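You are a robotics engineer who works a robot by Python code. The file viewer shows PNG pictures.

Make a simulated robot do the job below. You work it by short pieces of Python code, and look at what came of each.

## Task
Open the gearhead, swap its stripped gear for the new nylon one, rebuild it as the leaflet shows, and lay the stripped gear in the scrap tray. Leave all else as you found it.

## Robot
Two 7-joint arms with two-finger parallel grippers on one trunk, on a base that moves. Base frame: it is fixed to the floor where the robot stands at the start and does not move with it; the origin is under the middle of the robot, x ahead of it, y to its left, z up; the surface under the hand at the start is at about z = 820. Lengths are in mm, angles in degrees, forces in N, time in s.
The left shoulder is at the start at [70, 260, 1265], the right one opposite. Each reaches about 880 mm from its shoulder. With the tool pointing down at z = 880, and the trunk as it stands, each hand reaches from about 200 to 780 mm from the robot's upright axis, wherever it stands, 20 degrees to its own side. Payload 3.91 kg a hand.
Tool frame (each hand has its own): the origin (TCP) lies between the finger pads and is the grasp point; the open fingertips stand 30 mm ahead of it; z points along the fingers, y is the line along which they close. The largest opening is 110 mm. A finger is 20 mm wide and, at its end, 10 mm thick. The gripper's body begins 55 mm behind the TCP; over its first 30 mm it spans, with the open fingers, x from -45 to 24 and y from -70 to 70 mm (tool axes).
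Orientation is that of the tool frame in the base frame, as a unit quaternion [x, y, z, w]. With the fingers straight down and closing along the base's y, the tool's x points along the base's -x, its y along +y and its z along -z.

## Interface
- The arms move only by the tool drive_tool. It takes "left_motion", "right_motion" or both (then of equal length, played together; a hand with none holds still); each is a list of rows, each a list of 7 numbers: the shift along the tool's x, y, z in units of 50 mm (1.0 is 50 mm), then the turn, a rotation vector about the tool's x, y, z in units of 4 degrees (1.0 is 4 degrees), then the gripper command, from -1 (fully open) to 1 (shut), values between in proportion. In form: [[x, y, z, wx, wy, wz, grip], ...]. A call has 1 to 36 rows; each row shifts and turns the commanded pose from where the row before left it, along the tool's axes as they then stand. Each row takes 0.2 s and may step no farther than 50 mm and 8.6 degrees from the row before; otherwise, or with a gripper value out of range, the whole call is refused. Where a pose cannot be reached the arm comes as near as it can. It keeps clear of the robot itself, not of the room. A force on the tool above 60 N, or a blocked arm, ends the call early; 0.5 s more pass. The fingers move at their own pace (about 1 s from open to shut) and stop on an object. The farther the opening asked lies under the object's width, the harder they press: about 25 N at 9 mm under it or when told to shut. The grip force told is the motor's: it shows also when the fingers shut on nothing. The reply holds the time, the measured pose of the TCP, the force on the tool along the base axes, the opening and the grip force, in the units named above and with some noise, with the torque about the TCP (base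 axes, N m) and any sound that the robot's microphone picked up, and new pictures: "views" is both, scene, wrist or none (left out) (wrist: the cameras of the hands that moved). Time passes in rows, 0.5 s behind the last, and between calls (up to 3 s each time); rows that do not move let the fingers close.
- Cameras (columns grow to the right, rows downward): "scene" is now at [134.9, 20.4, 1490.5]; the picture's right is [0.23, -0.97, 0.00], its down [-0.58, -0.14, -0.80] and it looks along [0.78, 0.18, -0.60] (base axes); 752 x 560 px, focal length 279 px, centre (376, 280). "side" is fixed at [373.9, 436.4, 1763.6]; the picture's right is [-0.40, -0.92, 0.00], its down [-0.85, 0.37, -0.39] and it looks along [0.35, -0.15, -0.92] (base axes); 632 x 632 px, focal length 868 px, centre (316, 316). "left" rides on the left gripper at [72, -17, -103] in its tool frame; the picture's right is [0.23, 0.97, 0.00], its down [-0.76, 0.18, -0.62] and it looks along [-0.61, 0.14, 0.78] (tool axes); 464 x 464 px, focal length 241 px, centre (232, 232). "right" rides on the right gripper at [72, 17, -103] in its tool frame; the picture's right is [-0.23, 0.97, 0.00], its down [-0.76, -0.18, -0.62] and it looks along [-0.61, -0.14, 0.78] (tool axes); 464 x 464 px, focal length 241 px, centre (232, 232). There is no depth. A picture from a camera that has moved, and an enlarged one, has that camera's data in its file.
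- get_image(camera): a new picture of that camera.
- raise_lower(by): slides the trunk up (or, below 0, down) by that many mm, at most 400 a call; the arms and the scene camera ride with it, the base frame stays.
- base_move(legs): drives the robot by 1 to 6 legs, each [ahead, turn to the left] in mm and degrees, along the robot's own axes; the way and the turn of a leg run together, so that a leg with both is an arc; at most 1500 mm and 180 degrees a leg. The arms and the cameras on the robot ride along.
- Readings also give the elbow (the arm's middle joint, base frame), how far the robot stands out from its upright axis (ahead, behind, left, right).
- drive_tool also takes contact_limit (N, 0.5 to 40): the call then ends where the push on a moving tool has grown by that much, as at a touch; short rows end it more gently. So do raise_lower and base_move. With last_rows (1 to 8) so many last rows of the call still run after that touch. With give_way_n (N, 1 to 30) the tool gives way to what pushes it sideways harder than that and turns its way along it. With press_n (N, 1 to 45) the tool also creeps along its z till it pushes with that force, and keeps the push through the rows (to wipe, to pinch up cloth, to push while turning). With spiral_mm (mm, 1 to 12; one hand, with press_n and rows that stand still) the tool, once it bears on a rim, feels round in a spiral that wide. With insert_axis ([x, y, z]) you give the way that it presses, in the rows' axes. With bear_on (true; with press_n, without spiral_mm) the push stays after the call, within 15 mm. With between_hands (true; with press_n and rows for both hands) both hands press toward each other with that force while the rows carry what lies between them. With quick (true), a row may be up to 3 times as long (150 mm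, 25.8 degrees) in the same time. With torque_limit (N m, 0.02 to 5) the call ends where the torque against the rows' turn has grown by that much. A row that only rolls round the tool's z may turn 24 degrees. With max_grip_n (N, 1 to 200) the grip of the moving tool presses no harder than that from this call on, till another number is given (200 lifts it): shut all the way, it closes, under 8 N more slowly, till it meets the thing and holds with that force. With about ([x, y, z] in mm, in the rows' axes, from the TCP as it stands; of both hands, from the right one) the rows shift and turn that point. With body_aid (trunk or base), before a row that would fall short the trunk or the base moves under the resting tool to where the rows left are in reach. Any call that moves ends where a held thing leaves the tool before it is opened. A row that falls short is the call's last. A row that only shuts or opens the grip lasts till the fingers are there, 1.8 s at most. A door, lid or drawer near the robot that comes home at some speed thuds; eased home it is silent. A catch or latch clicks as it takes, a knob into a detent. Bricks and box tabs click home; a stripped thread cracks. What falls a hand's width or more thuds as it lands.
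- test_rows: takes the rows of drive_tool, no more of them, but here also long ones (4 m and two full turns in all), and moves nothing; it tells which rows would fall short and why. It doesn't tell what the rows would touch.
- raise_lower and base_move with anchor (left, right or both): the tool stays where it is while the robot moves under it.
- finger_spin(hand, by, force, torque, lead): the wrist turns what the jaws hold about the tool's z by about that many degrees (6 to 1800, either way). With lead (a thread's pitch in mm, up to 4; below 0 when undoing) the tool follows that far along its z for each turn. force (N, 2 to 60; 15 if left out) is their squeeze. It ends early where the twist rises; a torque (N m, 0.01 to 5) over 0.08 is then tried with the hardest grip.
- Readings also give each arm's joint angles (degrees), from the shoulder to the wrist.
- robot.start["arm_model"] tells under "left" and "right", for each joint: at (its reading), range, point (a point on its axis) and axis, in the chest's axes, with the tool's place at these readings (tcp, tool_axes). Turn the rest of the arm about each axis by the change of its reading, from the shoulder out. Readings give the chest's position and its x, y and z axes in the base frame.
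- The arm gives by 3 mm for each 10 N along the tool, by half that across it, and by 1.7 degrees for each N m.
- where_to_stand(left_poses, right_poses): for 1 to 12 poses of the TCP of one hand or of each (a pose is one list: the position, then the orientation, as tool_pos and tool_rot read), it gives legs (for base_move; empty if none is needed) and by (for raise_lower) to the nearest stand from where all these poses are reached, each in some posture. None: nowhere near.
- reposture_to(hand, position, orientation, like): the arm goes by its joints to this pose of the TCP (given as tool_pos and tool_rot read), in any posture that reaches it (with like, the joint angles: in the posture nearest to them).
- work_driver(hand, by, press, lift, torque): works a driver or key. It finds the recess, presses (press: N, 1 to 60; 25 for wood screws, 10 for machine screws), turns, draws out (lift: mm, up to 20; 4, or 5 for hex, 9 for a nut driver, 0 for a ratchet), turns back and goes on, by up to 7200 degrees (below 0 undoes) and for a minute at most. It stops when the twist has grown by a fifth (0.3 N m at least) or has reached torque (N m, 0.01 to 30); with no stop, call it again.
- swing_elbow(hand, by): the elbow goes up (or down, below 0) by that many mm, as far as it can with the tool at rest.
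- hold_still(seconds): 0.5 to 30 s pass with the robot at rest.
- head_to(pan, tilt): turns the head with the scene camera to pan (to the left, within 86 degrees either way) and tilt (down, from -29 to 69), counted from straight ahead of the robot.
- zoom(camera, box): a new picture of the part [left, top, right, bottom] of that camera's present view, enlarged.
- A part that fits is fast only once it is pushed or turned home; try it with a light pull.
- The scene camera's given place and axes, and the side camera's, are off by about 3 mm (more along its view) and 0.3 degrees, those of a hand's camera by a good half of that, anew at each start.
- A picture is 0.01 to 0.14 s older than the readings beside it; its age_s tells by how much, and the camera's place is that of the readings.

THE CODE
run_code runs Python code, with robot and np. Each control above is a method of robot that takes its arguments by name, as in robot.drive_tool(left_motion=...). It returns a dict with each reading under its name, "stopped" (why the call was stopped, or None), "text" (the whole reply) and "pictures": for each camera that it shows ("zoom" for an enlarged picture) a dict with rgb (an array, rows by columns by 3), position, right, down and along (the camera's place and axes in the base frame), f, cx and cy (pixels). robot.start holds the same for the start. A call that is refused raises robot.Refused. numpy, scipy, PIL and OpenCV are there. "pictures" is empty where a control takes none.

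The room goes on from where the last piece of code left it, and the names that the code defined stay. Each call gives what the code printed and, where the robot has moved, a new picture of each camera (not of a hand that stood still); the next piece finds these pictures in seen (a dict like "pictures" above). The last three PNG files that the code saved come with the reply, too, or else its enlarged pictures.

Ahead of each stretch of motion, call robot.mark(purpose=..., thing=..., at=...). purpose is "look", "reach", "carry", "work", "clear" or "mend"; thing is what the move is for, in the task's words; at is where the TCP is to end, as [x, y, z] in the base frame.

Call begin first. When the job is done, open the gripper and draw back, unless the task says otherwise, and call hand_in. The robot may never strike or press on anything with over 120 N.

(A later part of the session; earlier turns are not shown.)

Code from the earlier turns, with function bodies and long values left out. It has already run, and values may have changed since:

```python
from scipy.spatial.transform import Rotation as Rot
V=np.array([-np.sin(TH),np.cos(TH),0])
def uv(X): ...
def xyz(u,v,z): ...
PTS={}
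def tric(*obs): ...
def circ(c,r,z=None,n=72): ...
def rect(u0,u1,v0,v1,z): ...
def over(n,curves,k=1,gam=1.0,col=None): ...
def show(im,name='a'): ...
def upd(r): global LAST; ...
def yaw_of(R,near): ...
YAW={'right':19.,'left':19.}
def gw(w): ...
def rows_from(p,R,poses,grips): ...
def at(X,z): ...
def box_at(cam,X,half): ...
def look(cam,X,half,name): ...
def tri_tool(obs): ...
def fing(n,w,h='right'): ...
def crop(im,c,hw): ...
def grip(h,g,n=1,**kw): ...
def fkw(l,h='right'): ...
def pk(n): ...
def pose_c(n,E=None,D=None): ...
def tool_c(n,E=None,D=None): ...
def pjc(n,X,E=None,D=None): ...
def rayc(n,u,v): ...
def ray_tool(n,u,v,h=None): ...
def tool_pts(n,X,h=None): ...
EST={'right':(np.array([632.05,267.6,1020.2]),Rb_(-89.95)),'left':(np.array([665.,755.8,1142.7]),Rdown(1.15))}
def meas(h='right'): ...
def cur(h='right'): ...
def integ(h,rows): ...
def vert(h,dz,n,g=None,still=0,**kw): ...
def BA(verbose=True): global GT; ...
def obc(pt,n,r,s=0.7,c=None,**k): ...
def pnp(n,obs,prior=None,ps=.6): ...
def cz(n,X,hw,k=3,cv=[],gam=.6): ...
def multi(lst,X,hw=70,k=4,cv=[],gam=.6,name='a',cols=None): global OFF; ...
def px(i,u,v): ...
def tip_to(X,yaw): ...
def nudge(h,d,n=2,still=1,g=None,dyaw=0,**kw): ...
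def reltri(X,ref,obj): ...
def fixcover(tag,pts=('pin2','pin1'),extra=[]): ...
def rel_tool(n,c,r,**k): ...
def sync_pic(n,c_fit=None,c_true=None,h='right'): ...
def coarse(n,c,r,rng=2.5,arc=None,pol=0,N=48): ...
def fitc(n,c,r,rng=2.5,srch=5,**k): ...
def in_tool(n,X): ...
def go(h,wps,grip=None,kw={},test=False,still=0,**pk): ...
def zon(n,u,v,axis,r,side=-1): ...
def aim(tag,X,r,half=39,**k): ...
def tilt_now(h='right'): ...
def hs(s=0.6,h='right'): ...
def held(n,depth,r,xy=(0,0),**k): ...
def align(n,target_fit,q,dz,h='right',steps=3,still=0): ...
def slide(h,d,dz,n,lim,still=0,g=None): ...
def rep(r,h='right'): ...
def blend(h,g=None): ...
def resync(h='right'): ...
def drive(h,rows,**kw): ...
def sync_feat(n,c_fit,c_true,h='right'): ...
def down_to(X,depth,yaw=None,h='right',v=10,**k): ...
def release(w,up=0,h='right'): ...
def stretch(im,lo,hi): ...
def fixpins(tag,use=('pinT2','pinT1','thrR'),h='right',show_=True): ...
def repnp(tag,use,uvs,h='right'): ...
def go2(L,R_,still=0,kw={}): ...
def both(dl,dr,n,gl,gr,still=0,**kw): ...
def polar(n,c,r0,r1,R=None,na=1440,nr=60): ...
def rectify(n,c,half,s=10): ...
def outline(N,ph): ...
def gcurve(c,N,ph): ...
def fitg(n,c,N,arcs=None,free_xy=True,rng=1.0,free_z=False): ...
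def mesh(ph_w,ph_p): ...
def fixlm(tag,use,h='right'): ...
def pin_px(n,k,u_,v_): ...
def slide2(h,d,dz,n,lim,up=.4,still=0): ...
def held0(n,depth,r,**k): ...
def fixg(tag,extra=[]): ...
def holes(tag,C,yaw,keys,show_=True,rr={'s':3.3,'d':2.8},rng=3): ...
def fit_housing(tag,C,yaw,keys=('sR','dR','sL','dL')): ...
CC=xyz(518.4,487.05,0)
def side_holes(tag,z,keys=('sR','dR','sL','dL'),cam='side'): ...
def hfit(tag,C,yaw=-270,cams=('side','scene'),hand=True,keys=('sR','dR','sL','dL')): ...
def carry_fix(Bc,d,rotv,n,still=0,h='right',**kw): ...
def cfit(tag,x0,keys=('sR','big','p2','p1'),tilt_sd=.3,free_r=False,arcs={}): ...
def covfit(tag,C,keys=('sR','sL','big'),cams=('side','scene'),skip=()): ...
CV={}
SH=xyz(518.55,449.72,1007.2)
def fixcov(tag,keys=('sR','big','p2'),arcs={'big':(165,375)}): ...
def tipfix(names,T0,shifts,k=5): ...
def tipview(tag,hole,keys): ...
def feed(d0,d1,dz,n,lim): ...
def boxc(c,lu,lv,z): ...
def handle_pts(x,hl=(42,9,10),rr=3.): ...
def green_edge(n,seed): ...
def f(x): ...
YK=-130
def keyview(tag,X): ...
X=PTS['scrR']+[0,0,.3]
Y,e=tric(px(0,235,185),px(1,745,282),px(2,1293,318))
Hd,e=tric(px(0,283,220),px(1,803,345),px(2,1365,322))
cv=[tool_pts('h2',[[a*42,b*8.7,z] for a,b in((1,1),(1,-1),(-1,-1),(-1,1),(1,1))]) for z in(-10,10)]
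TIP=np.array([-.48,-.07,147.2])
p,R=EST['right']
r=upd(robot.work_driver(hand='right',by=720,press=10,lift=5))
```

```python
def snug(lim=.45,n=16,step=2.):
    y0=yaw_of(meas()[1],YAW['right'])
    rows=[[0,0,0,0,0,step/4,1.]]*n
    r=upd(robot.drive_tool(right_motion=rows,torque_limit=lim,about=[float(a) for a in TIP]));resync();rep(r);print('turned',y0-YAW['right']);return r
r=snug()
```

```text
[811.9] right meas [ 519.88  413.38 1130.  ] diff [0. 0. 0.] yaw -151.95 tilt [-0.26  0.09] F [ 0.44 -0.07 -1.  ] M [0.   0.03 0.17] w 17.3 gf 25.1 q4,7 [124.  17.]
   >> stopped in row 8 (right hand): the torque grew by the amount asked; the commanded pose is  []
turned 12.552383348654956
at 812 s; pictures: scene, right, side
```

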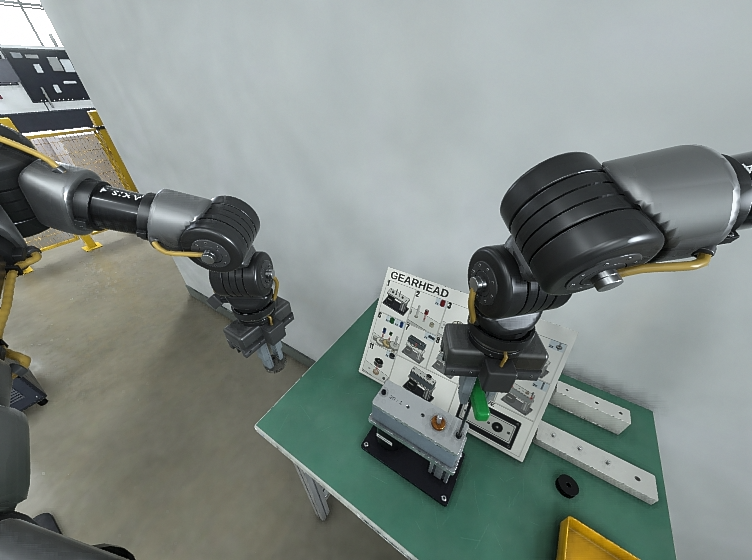

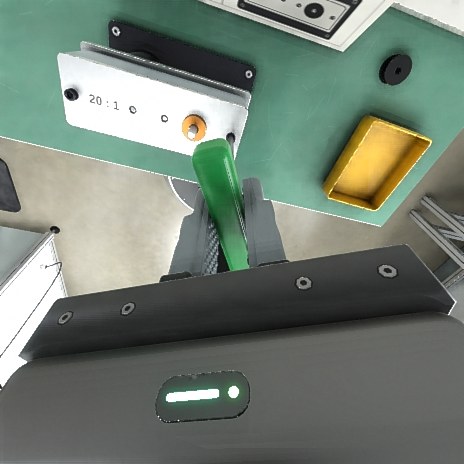

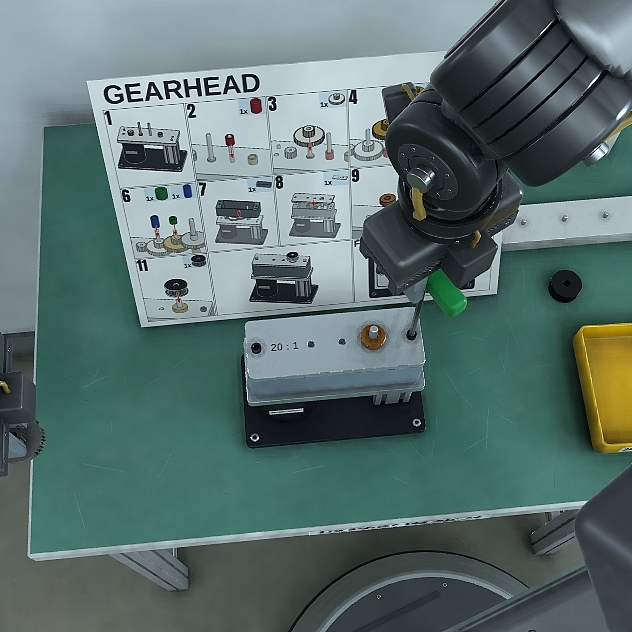

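```python
YK=-130
tgt=tip_to(at(PTS['scrL'],994.5),YK)
robot.mark(purpose='carry',thing='hex key to the left screw',at=list(map(float,tgt)))
p,R=EST['right'];Rr=Rot.from_euler('z',3,degrees=True)
r=drive('right',rows_from(p,R,[(p,Rr*R)]+[(p+[0,0,3*(i+1)],Rr*R) for i in range(3)],[1.]*4),contact_limit=10);rep(r);YAW['right']+=3
assert not r['stopped']
p=EST['right'][0]
wps=[(at(p,1172),-146),(at(tgt,1172)-V*6,-132),(tgt-xyz(.8,1,0),YK)]
r=go('right',wps,fillet=[14,14],v=26,still=3)
X=PTS['scrL']+[0,0,.2];T=keyview('h4',X)
```

```text
[813.2] right meas [ 518.99  412.89 1138.9 ] diff [-0.89 -0.48 -0.09] yaw -149.34 tilt [-0.31  0.13] F [-0.86 -0.91  0.  ] M [0.01 0.03 0.01] w 17.3 gf 24.3 q4,7 [124.  14.]
[816.0] right meas [ 517.88  560.66 1142.12] diff [-0.04 -0.15  0.08] yaw -130.29 tilt [-0.27 -0.02] F [-1.16  0.67 -0.7 ] M [-0.01 -0.   -0.04] w 17.3 gf 24.9 q4,7 [ 93. -14.]
tip model [517.61 559.71 994.55]
at 816 s; pictures: scene, right, side, a.png
```

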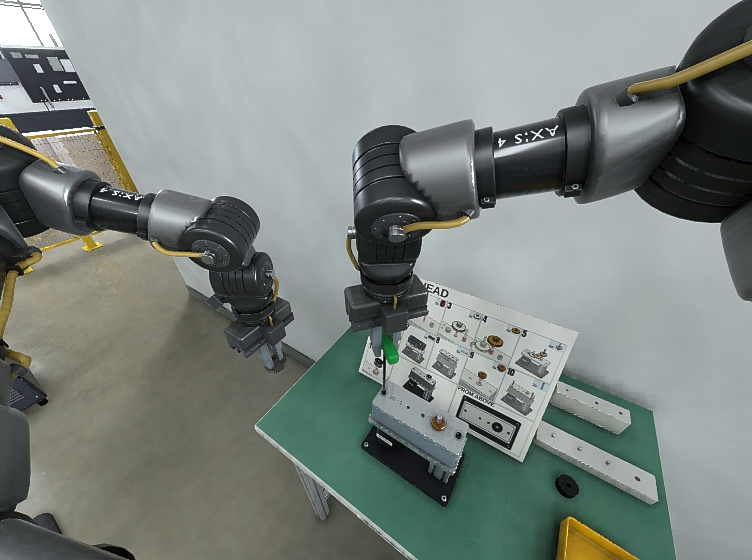

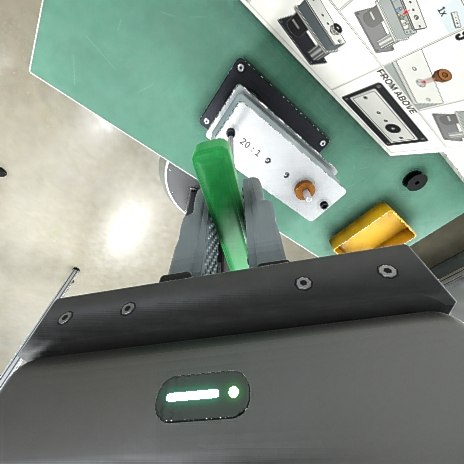

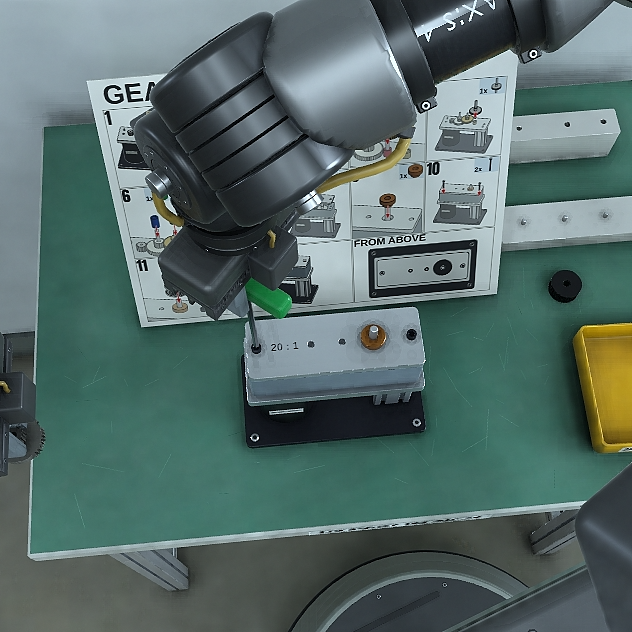

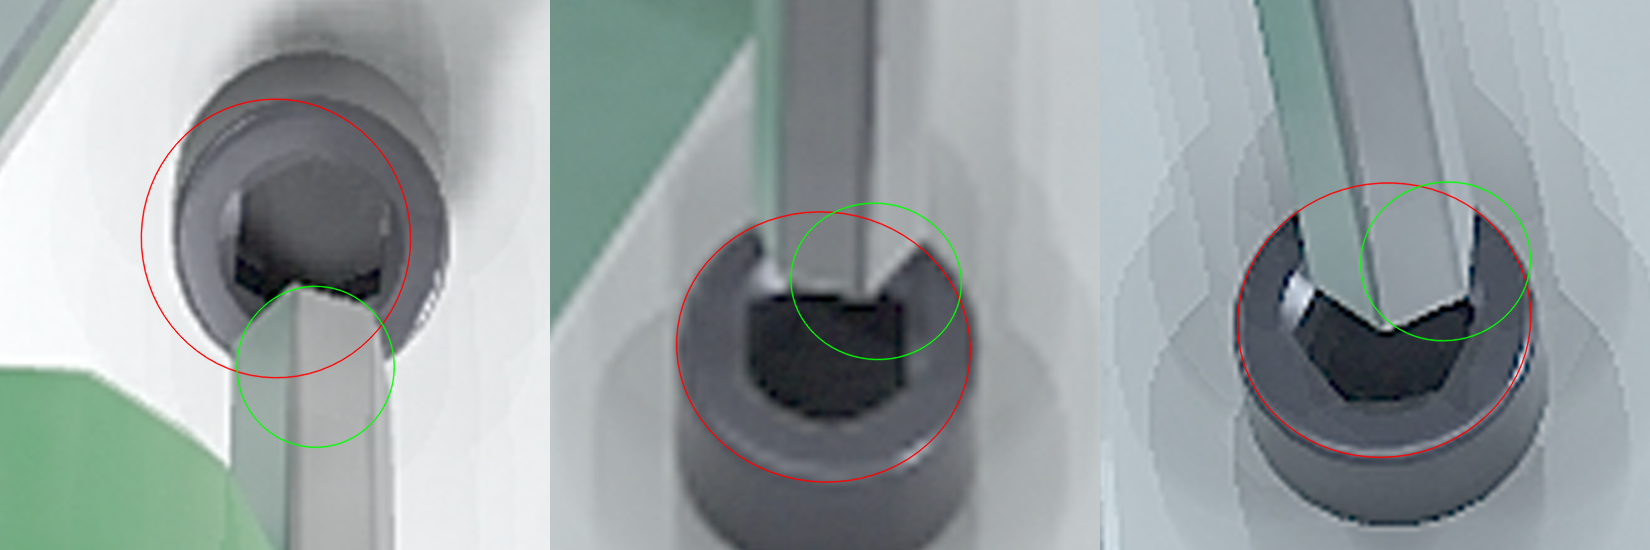

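```python
dd=reltri(X,[(312,235),(827,346),(1383,320)],[(313,375),(836,238),(1393,252)])
robot.mark(purpose='work',thing='left cover screw with the hex key',at=list(map(float,tip_to(at(PTS['scrL'],984),YK))))
if np.linalg.norm(dd[:2])>.9 or dd[2]>8.5: r=nudge('right',at(-dd*.9,min(0,5.5-dd[2])),n=2,still=0)
r=upd(robot.work_driver(hand='right',by=720,press=10,lift=5));resync();rep(r);print(r['text'][-120:])
```

```text
rel [-1.43 -1.03  9.28] [0.11, 0.14, 0.21]
[816.7] right meas [ 518.68  562.81 1138.1 ] diff [-0.52  1.08 -0.15] yaw -130.28 tilt [-0.28  0.01] F [-0.44 -0.25  0.2 ] M [ 0.01 -0.01  0.02] w 17.3 gf 24.7 q4,7 [ 93. -14.]
[849.6] right meas [ 519.55  562.26 1133.25] diff [0. 0. 0.] yaw -197.95 tilt [0.01 0.04] F [0.  0.  1.4] M [-0.06 -0.03  0.02] w 17.3 gf 25.1 q4,7 [92. 52.]
   >> the twist has grown ['turned: 140.0']
-0.021, 0.9998, -0.0003], [0.0003, 0.0003, 1.0]]
head pan, tilt: [13.3, 36.8]
turned: 140.0
stopped: the twist has grown
at 850 s; pictures: scene, right, side
```

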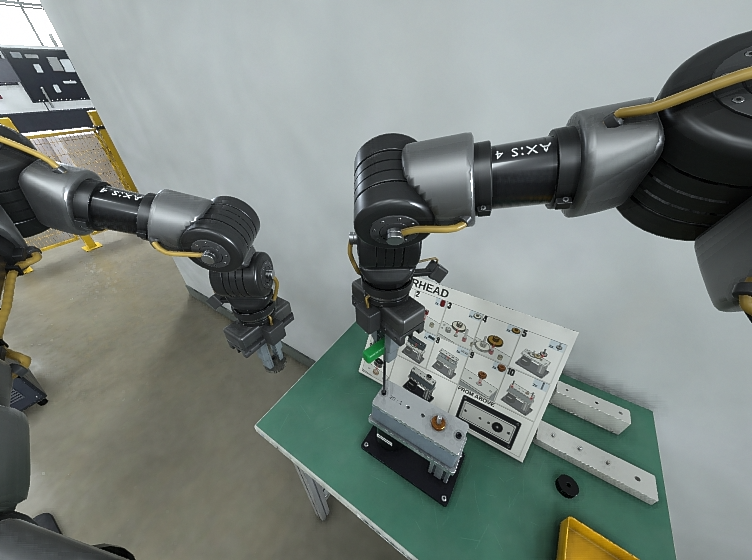

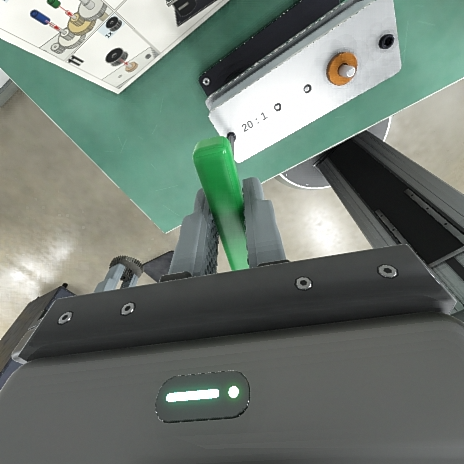

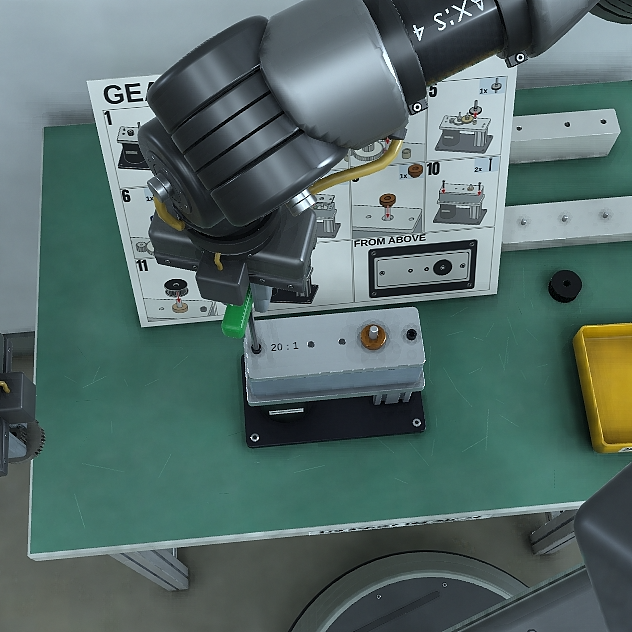

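```python
T=keyview('h5',PTS['scrL'])
```

```text
tip model [520.23 561.99 985.69]
at 850 s; pictures: a.png
```

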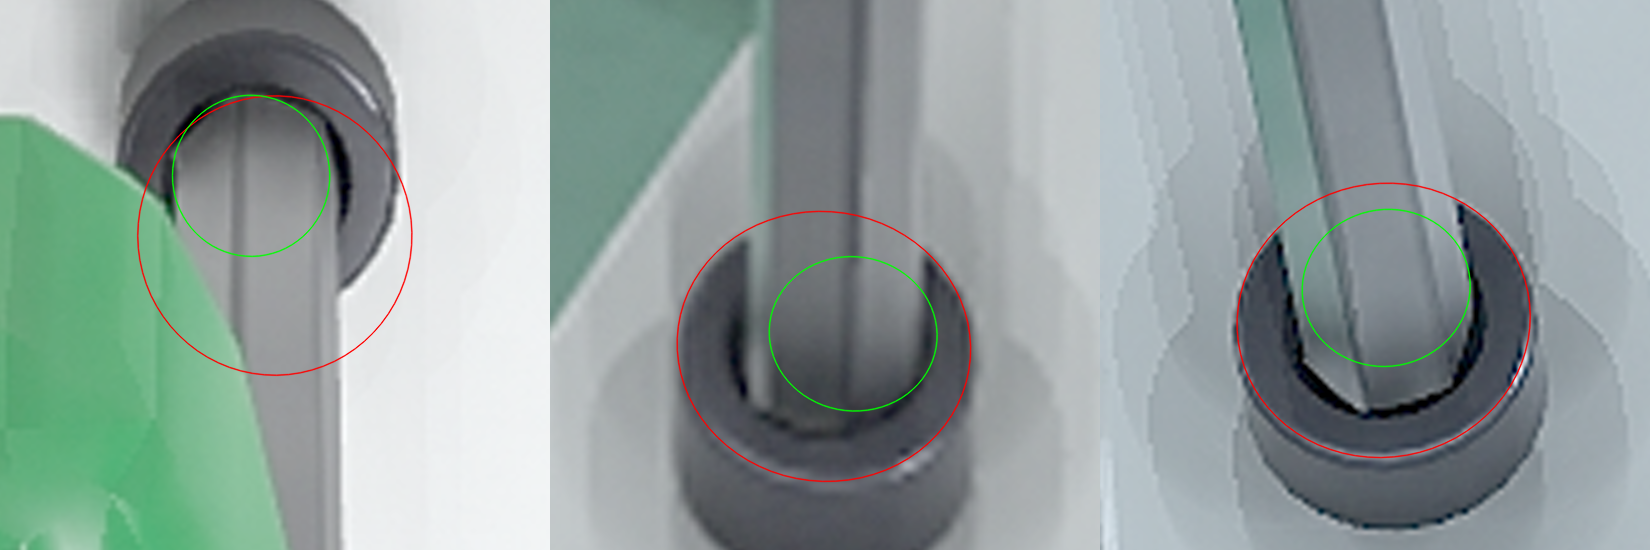

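```python
y0=YAW['right']
rows=[[0,0,1/50,0,0,0,1.]]*2+[[0,0,0,0,0,.5,1.]]*16
r=upd(robot.drive_tool(right_motion=rows,torque_limit=.45,about=[float(a) for a in TIP]));resync();rep(r);print('turned',y0-YAW['right'])
```

```text
[852.2] right meas [ 518.5   562.29 1133.28] diff [0. 0. 0.] yaw -211.30 tilt [0.16 0.08] F [-1.02 -0.43  0.6 ] M [-0.04  0.02  0.04] w 17.3 gf 24.9 q4,7 [93. 66.]
   >> stopped in row 11 (right hand): the torque grew by the amount asked; the commanded pose is []
turned 13.348227959761061
at 852 s; pictures: scene, right, side
```

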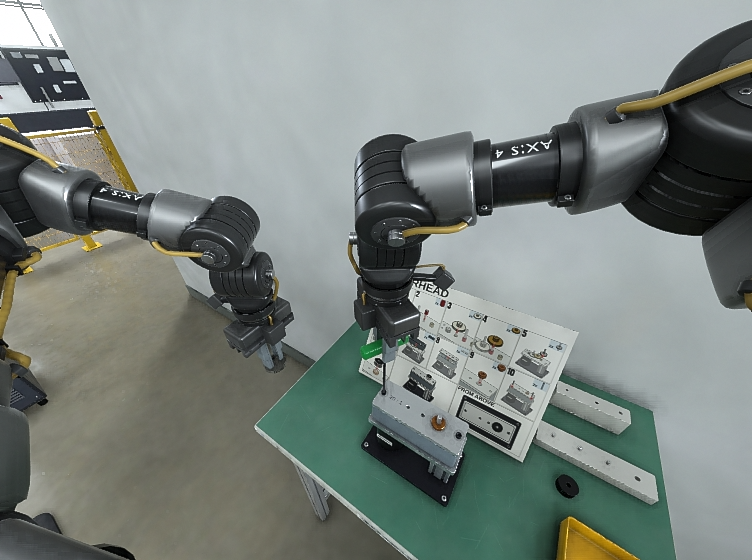

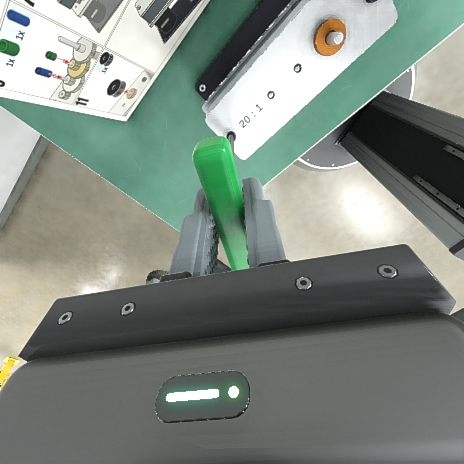

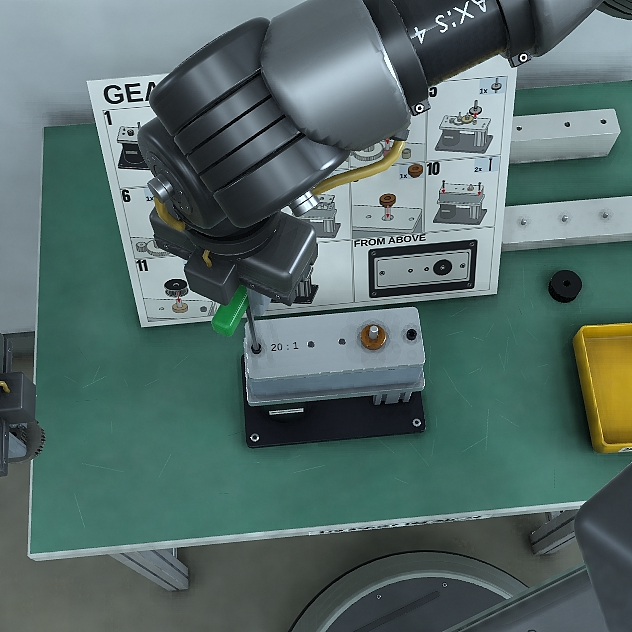

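```python
KH=PTS['keyhole'];tgt=tip_to(at(KH,885),-360)
robot.mark(purpose='carry',thing='hex key back to its block',at=list(map(float,tgt)))
p,R=EST['right'];Rr=Rot.from_euler('z',2,degrees=True)
r=drive('right',rows_from(p,R,[(p+[0,0,3*(i+1)],Rr*R) for i in range(3)],[1.]*3),contact_limit=10);rep(r);YAW['right']+=2
assert not r['stopped']
p=EST['right'][0]
wps=[(at(p,1182),-212),(xyz(548,420,1184),-258),(xyz(680,200,1135),-328),(xyz(785,168,1080),-360),(xyz(818,205,1050),-360),(tgt,-360)]
go('right',wps,fillet=[14,50,50,25,12],test=True)
r=go('right',wps,fillet=[14,50,50,25,12],still=3)
def keyview2(tag):
    look('right',KH+[0,0,6],39,tag+'h');look('scene',KH,31,tag+'s');look('side',KH,53,tag+'d');T=tool_pts(tag+'h',TIP)[0];print('tip model',uv(T))
    multi([tag+'h',tag+'s',tag+'d'],KH+[0,0,6],hw=55,k=5,cv=[circ(KH,3.5),circ(T,2.7)],gam=.7);return T
T=keyview2('h6')
```

```text
[853.3] right meas [ 519.87  563.04 1141.15] diff [ 1.37  0.75 -1.13] yaw -209.38 tilt [-0.   -0.01] F [ 0.92 -0.23 -0.2 ] M [-0.03 -0.03 -0.01] w 17.3 gf 25.2 q4,7 [92. 64.]
24 every row is in reach
[858.8] right meas [ 817.75  228.44 1030.89] diff [-0.1   0.29 -0.26] yaw -359.83 tilt [-0.22  0.04] F [ 0.75 -0.7  -0.2 ] M [-0.   -0.02  0.01] w 17.3 gf 25.0 q4,7 [ 78. 155.]
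tip model [818.1  227.9  883.49]
at 859 s; pictures: scene, right, side, a.png
```

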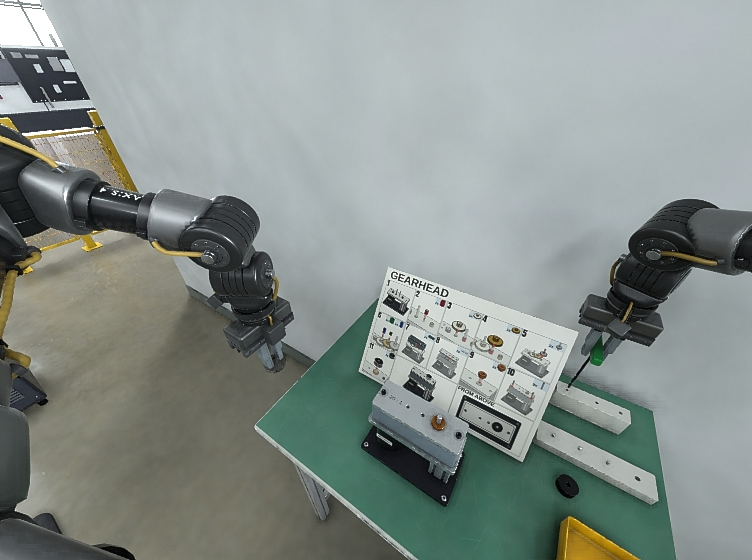

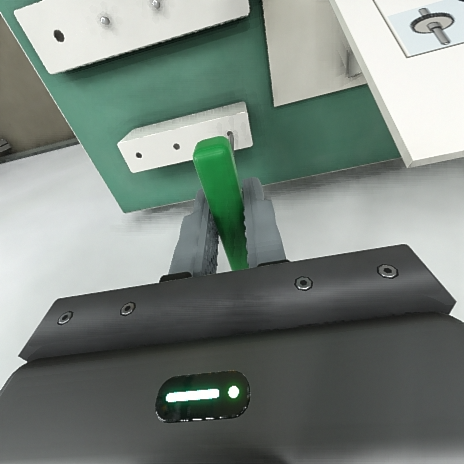

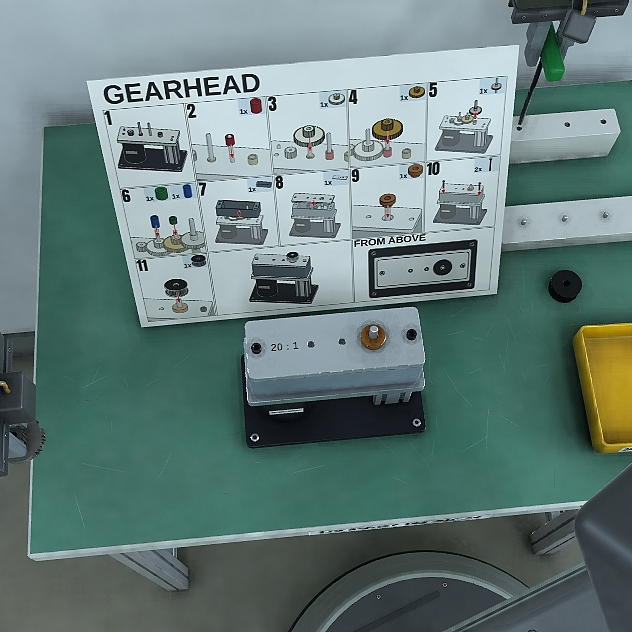

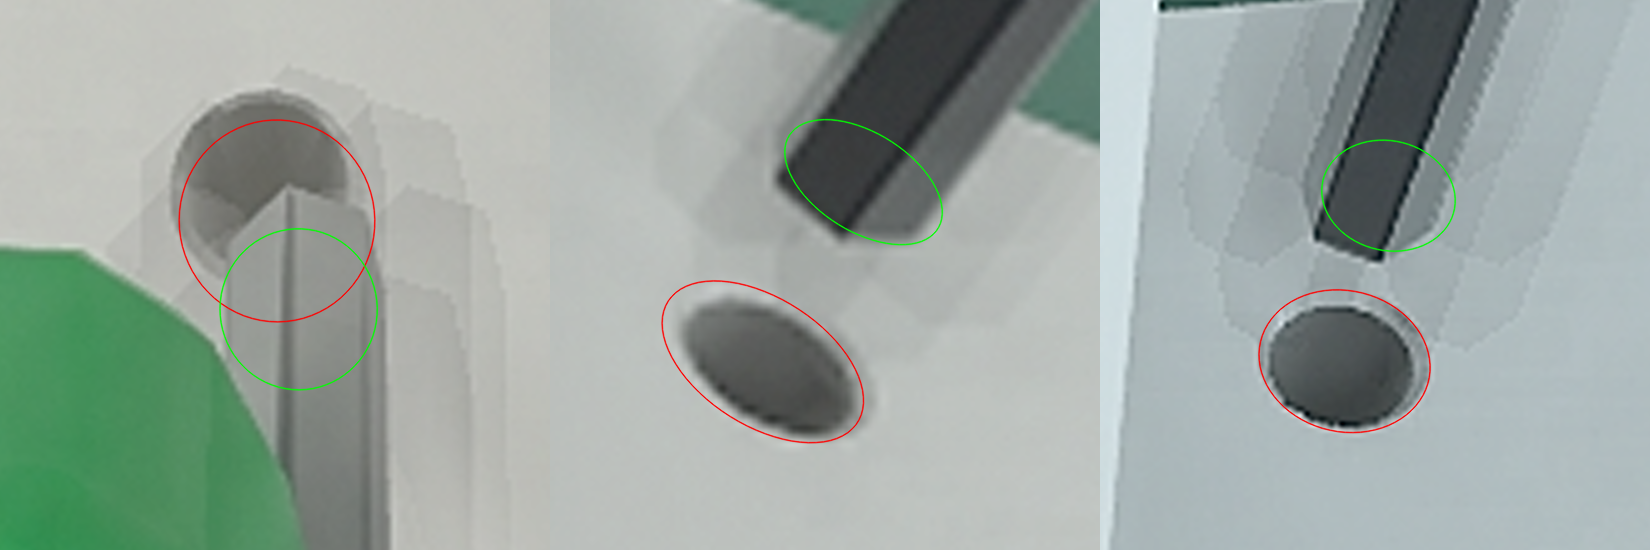

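```python
dd=reltri(KH-[0,0,.4],[(260,180),(768,367),(1340,367)],[(305,267),(854,179),(1373,204)])
r=nudge('right',at(-dd,3.0-dd[2]),n=3,still=2)
T=keyview2('h7')
```

```text
rel [-0.67  1.62 12.67] [0.22, 0.06, 0.17]
[859.9] right meas [ 819.77  226.16 1023.4 ] diff [ 1.25 -0.37  1.92] yaw -359.86 tilt [-0.23 -0.01] F [-0.41 -0.34 -0.4 ] M [-0.01  0.03 -0.02] w 17.3 gf 24.9 q4,7 [ 78. 155.]
tip model [820.11 225.89 875.41]
at 860 s; pictures: scene, right, side, a.png
```

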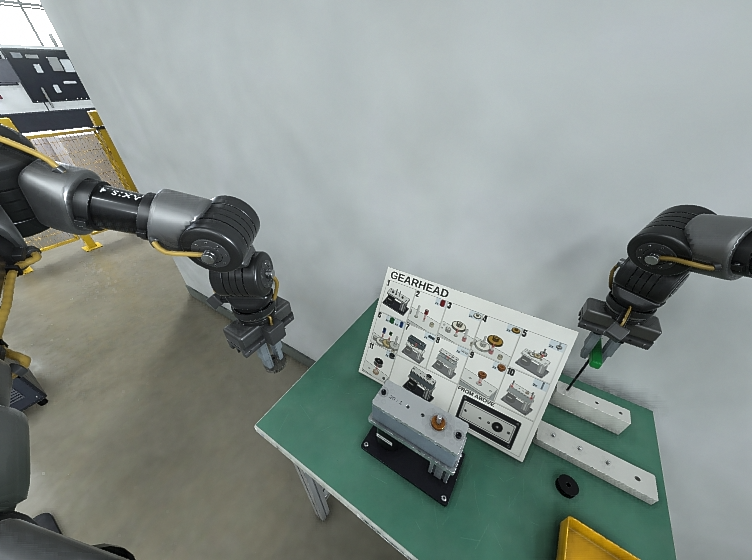

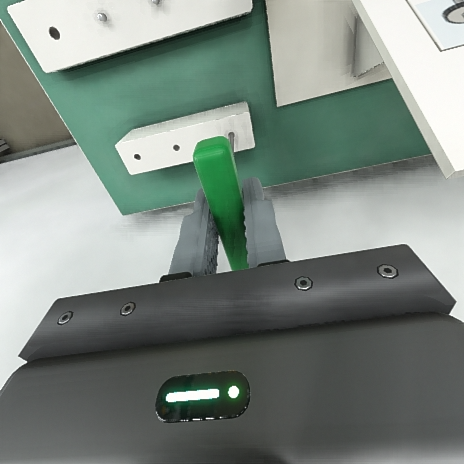

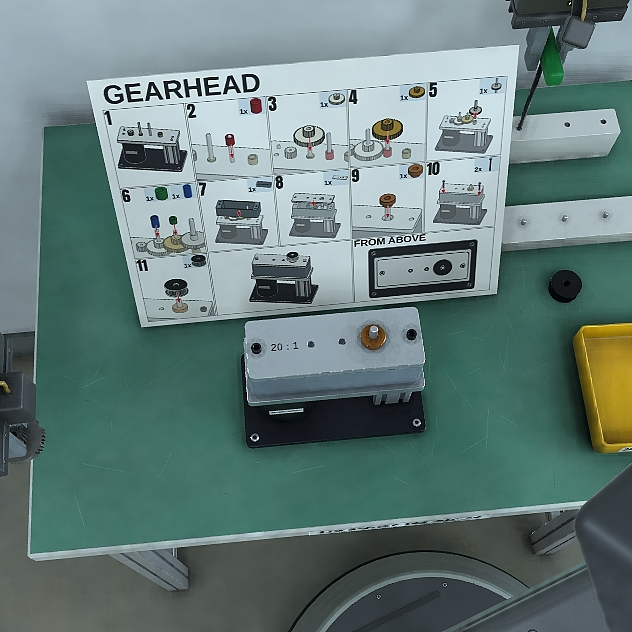

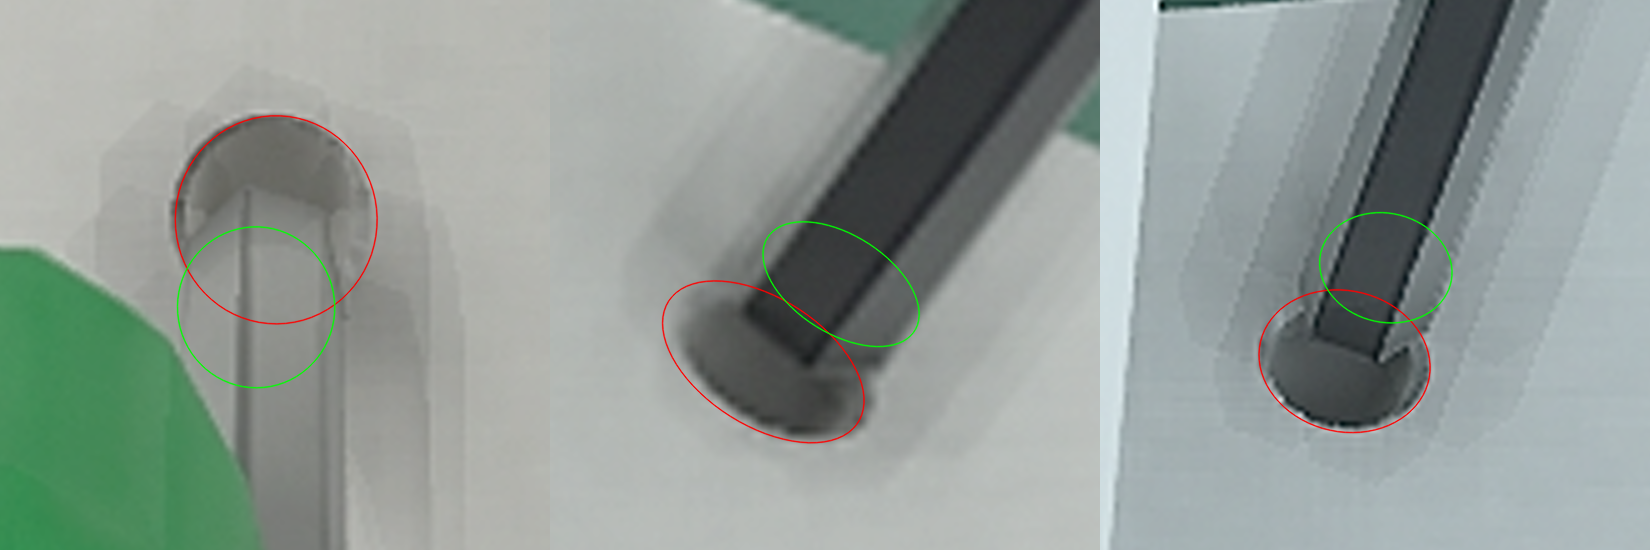

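```python
dd=reltri(KH-[0,0,.4],[(268,208),(768,367),(1340,367)],[(263,267),(820,307),(1370,301)])
r=feed(at(-dd,0),xyz(0,0,0),-54,13,6)
```

```text
rel [ 0.72 -0.47  3.63] [0.14, 0.01, 0.15]
[863.6] right meas [818.54 226.17 972.53] diff [0. 0. 0.] yaw -359.86 tilt [-0.12  0.02] F [-0.63  0.32  1.1 ] M [ 0.04  0.05 -0.02] w 17.3 gf 24.9 q4,7 [ 76. 154.]
   >> stopped in row 15 (right hand): the force on the tool changed by as much as was asked; the []
at 864 s; pictures: scene, right, side
```

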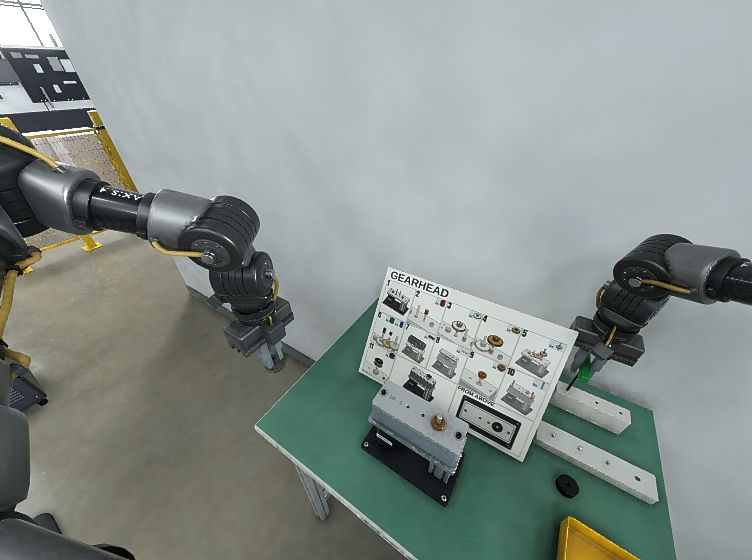

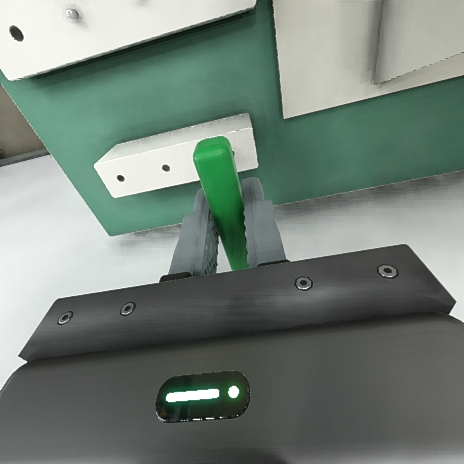

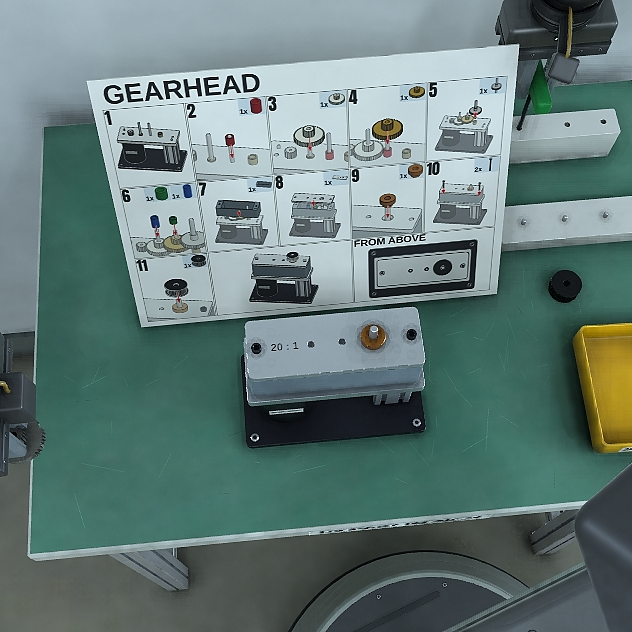

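```python
robot.mark(purpose='clear',thing='hex key',at=list(map(float,at(KH,1022))))
release(34)
PP=xyz(621,198.4,849.8)
robot.mark(purpose='reach',thing='pulley',at=list(map(float,PP)))
p=EST['right'][0]
wps=[(at(p,1026),-360),(xyz(795,172,1030),-356),(xyz(680,165,985),-300),(at(PP,925),-270),(at(PP,874),-270)]
r=go('right',wps,grip=gw(50),gat=.45,fillet=[12,25,40,20],still=3)
c,r_,e=aim('h8',at(PP,836),18,half=50,rng=4);c2,r2,e2=fitc('h8',c,4.2,rng=1);print(in_tool('h8',c2),r2,e2)
show(over('h8',[circ(c,r_),circ(c2,r2)],2,.45),'b')
look('side',at(CC,985),110,'h9');show(over('h9',[],2,.9),'a')
```

```text
[864.1] right meas [818.75 226.18 972.33] diff [ 0.21  0.   -0.2 ] yaw -359.86 tilt [-0.13  0.02] F [ 0.25 -0.44  0.  ] M [ 0.01  0.01 -0.02] w 34.4 gf 0.1 q4,7 [ 76. 154.]
[868.6] right meas [621.57 198.55 874.18] diff [0.11 0.03 0.04] yaw -270.20 tilt [ 0.13 -0.04] F [ 0.2   0.69 -0.3 ] M [-0.02 -0.01 -0.01] w 50.4 gf 0.1 q4,7 [120.  92.]
h8 fit-model uv [ 0.84 -0.49  0.  ] r 17.77 e 0.04 in tool [ 0.19 -0.4  38.26]
[ 0.21 -0.37 38.26] 4.258814931162626 0.041919637030085166
at 869 s; pictures: scene, right, side, b.png, a.png
```

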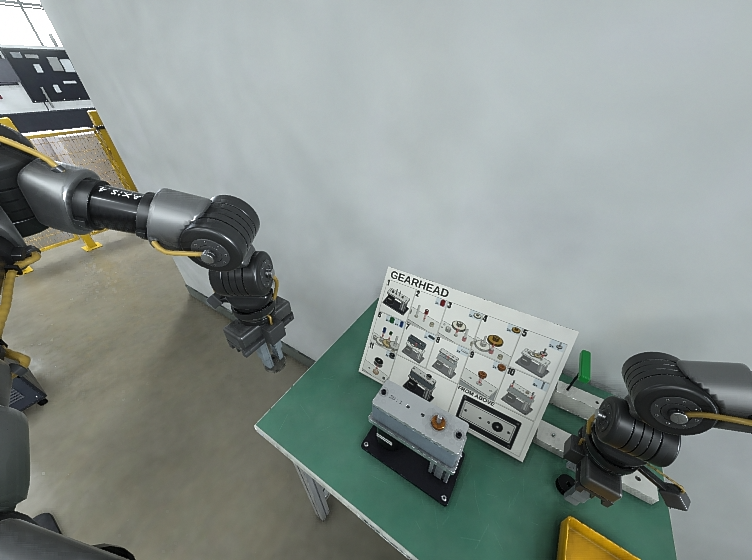

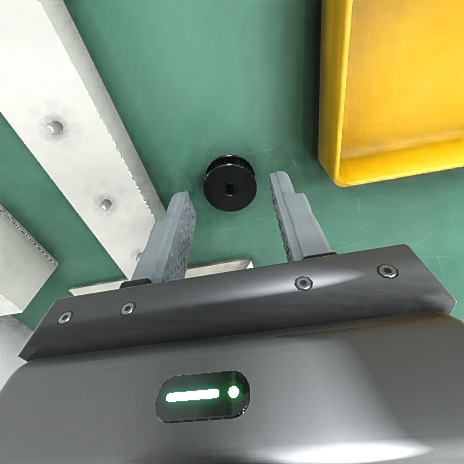

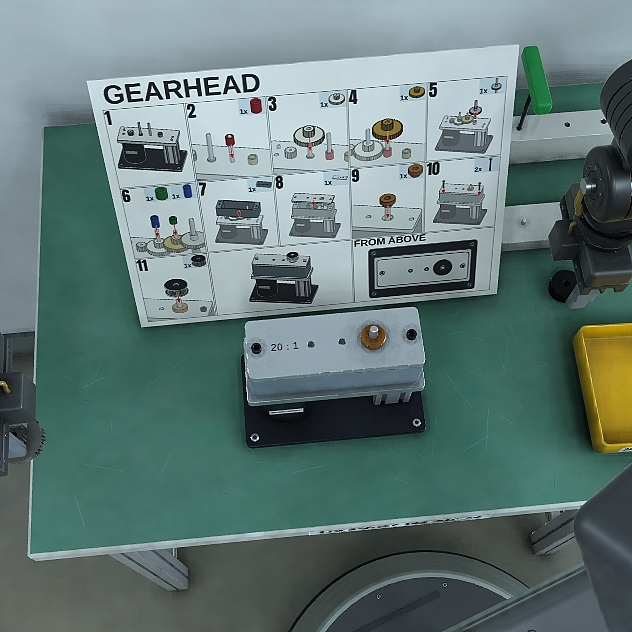

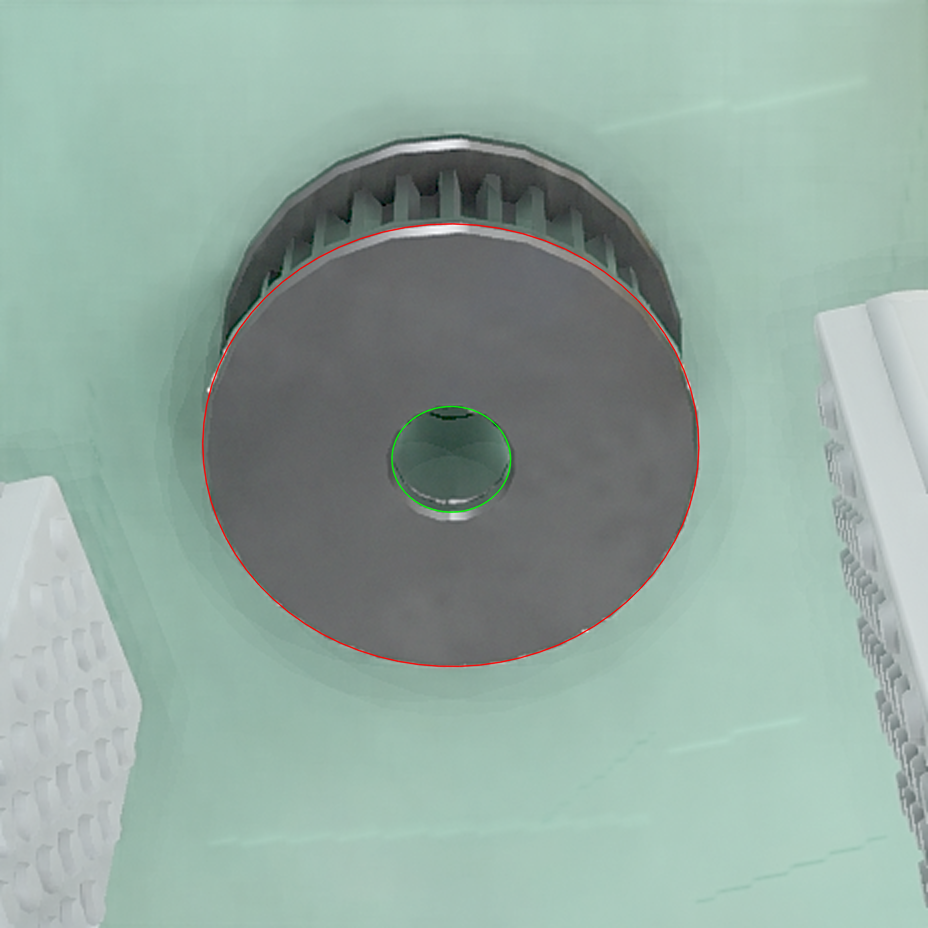

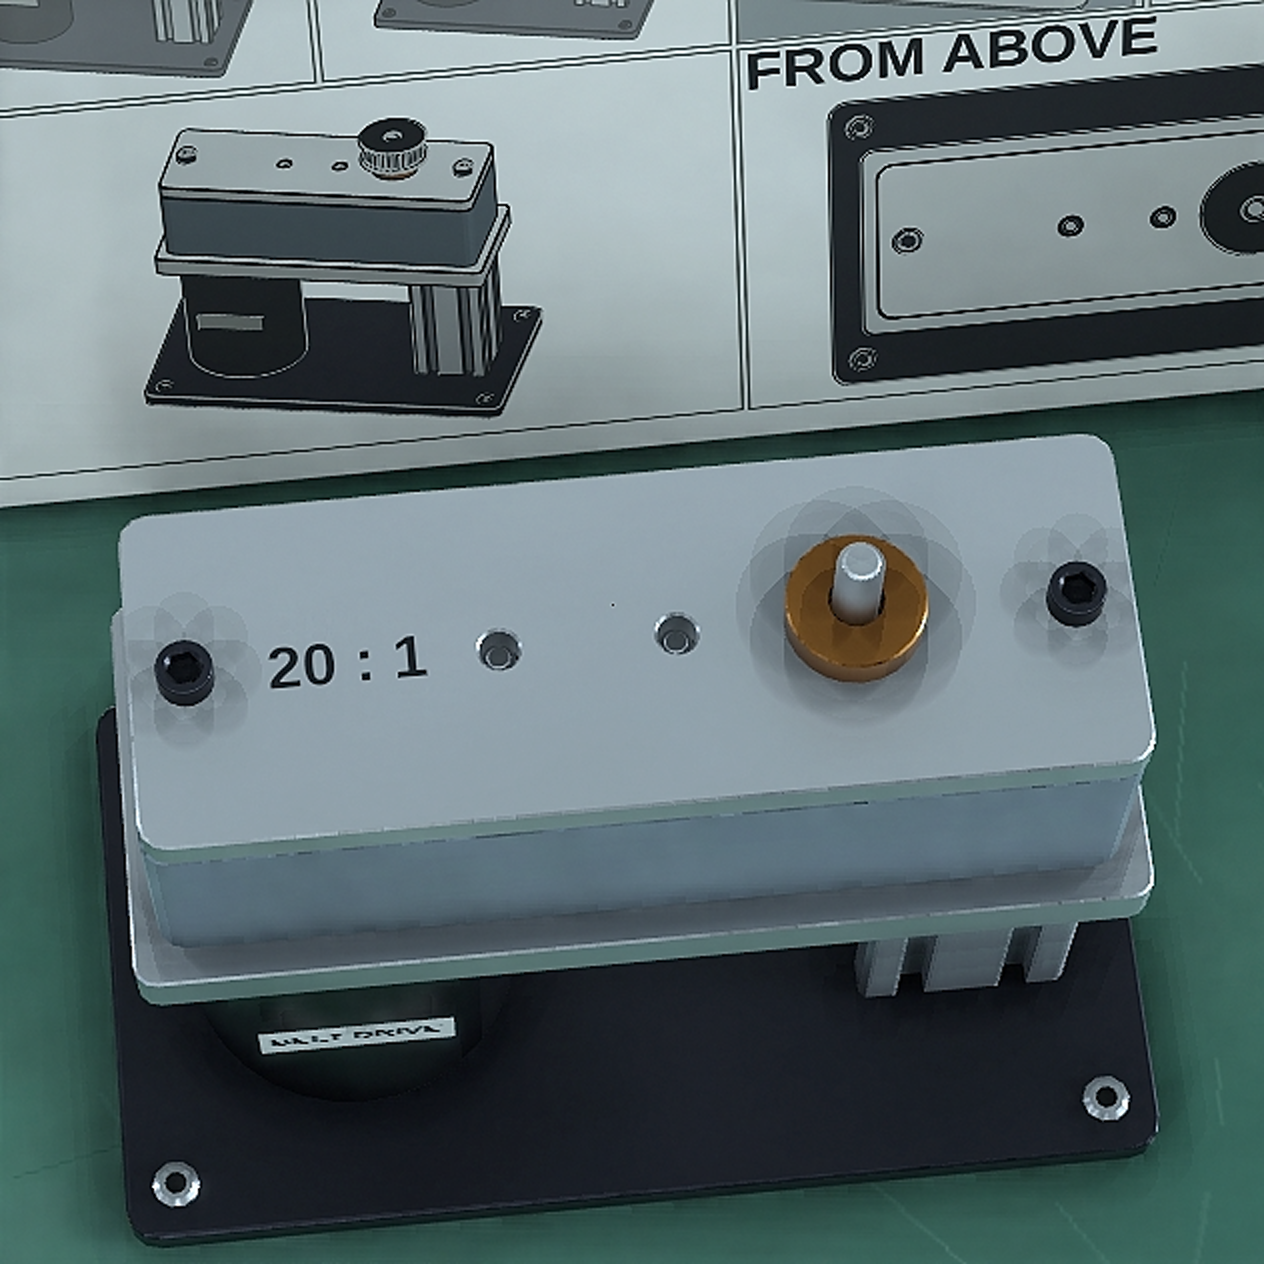

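```python
ct,rt,e=fitc('h9',SH,2.9,rng=1,srch=3);print('shaft',uv(ct),rt,e)
for k in ('p1','p2'):
    c_,r_,e=fitc('h9',CV[k],3.3,pol=1,rng=1,fix_r=True,srch=3);print(k,uv(c_),uv(c_-CV[k]),e);CV[k]=c_
show(cz('h9',SH,25,10,[circ(SH,2.9),circ(ct,rt)],gam=.9)[0],'b')
r=nudge('right',xyz(.3,.2,-23.8),n=5,still=0,contact_limit=5)
r=grip('right',1.0,max_grip_n=200)
look('right',at(PP,834),55,'i1')
q,cu=held0('i1',15,4.3,rng=2.5);q2,cu2=held0('i1',15,17.9,rng=2.5,arc=[(225,315),(60,120)])
show(over('i1',[cu,cu2],2,.45),'a')
```

```text
shaft [ 518.74  449.72 1007.2 ] 3.391134538581901 0.07577787597516972
p1 [518.84 509.33 980.6 ] [-0.11  0.03  0.  ] 0.09259337240591647
p2 [518.88 479.3  980.6 ] [-0.05 -0.01  0.  ] 0.10109105765453497
[870.0] right meas [622.17 198.39 849.63] diff [ 0.41 -0.33 -0.72] yaw -270.20 tilt [ 0.14 -0.02] F [0.51 0.06 0.4 ] M [ 0.02  0.02 -0.03] w 50.4 gf 0.5 q4,7 [117.  90.]
[871.0] right meas [622.47 198.06 851.16] diff [ 0.71 -0.66  0.82] yaw -270.14 tilt [ 0.14 -0.05] F [-0.83 -0.37 -0.7 ] M [-0.04 -0.02  0.04] w 35.3 gf 25.3 q4,7 [117.  90.]
held at depth 15 [-0.94 -0.08 15.  ] r 4.31 e 0.06
   on y=0: [-0.59  0.   14.46] scale 0.9955
held at depth 15 [-1.22  0.38 15.  ] r 17.85 e 0.10
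   on y=0: [-2.88  0.   17.58] scale 1.0215
at 871 s; pictures: scene, right, side, b.png, a.png
```

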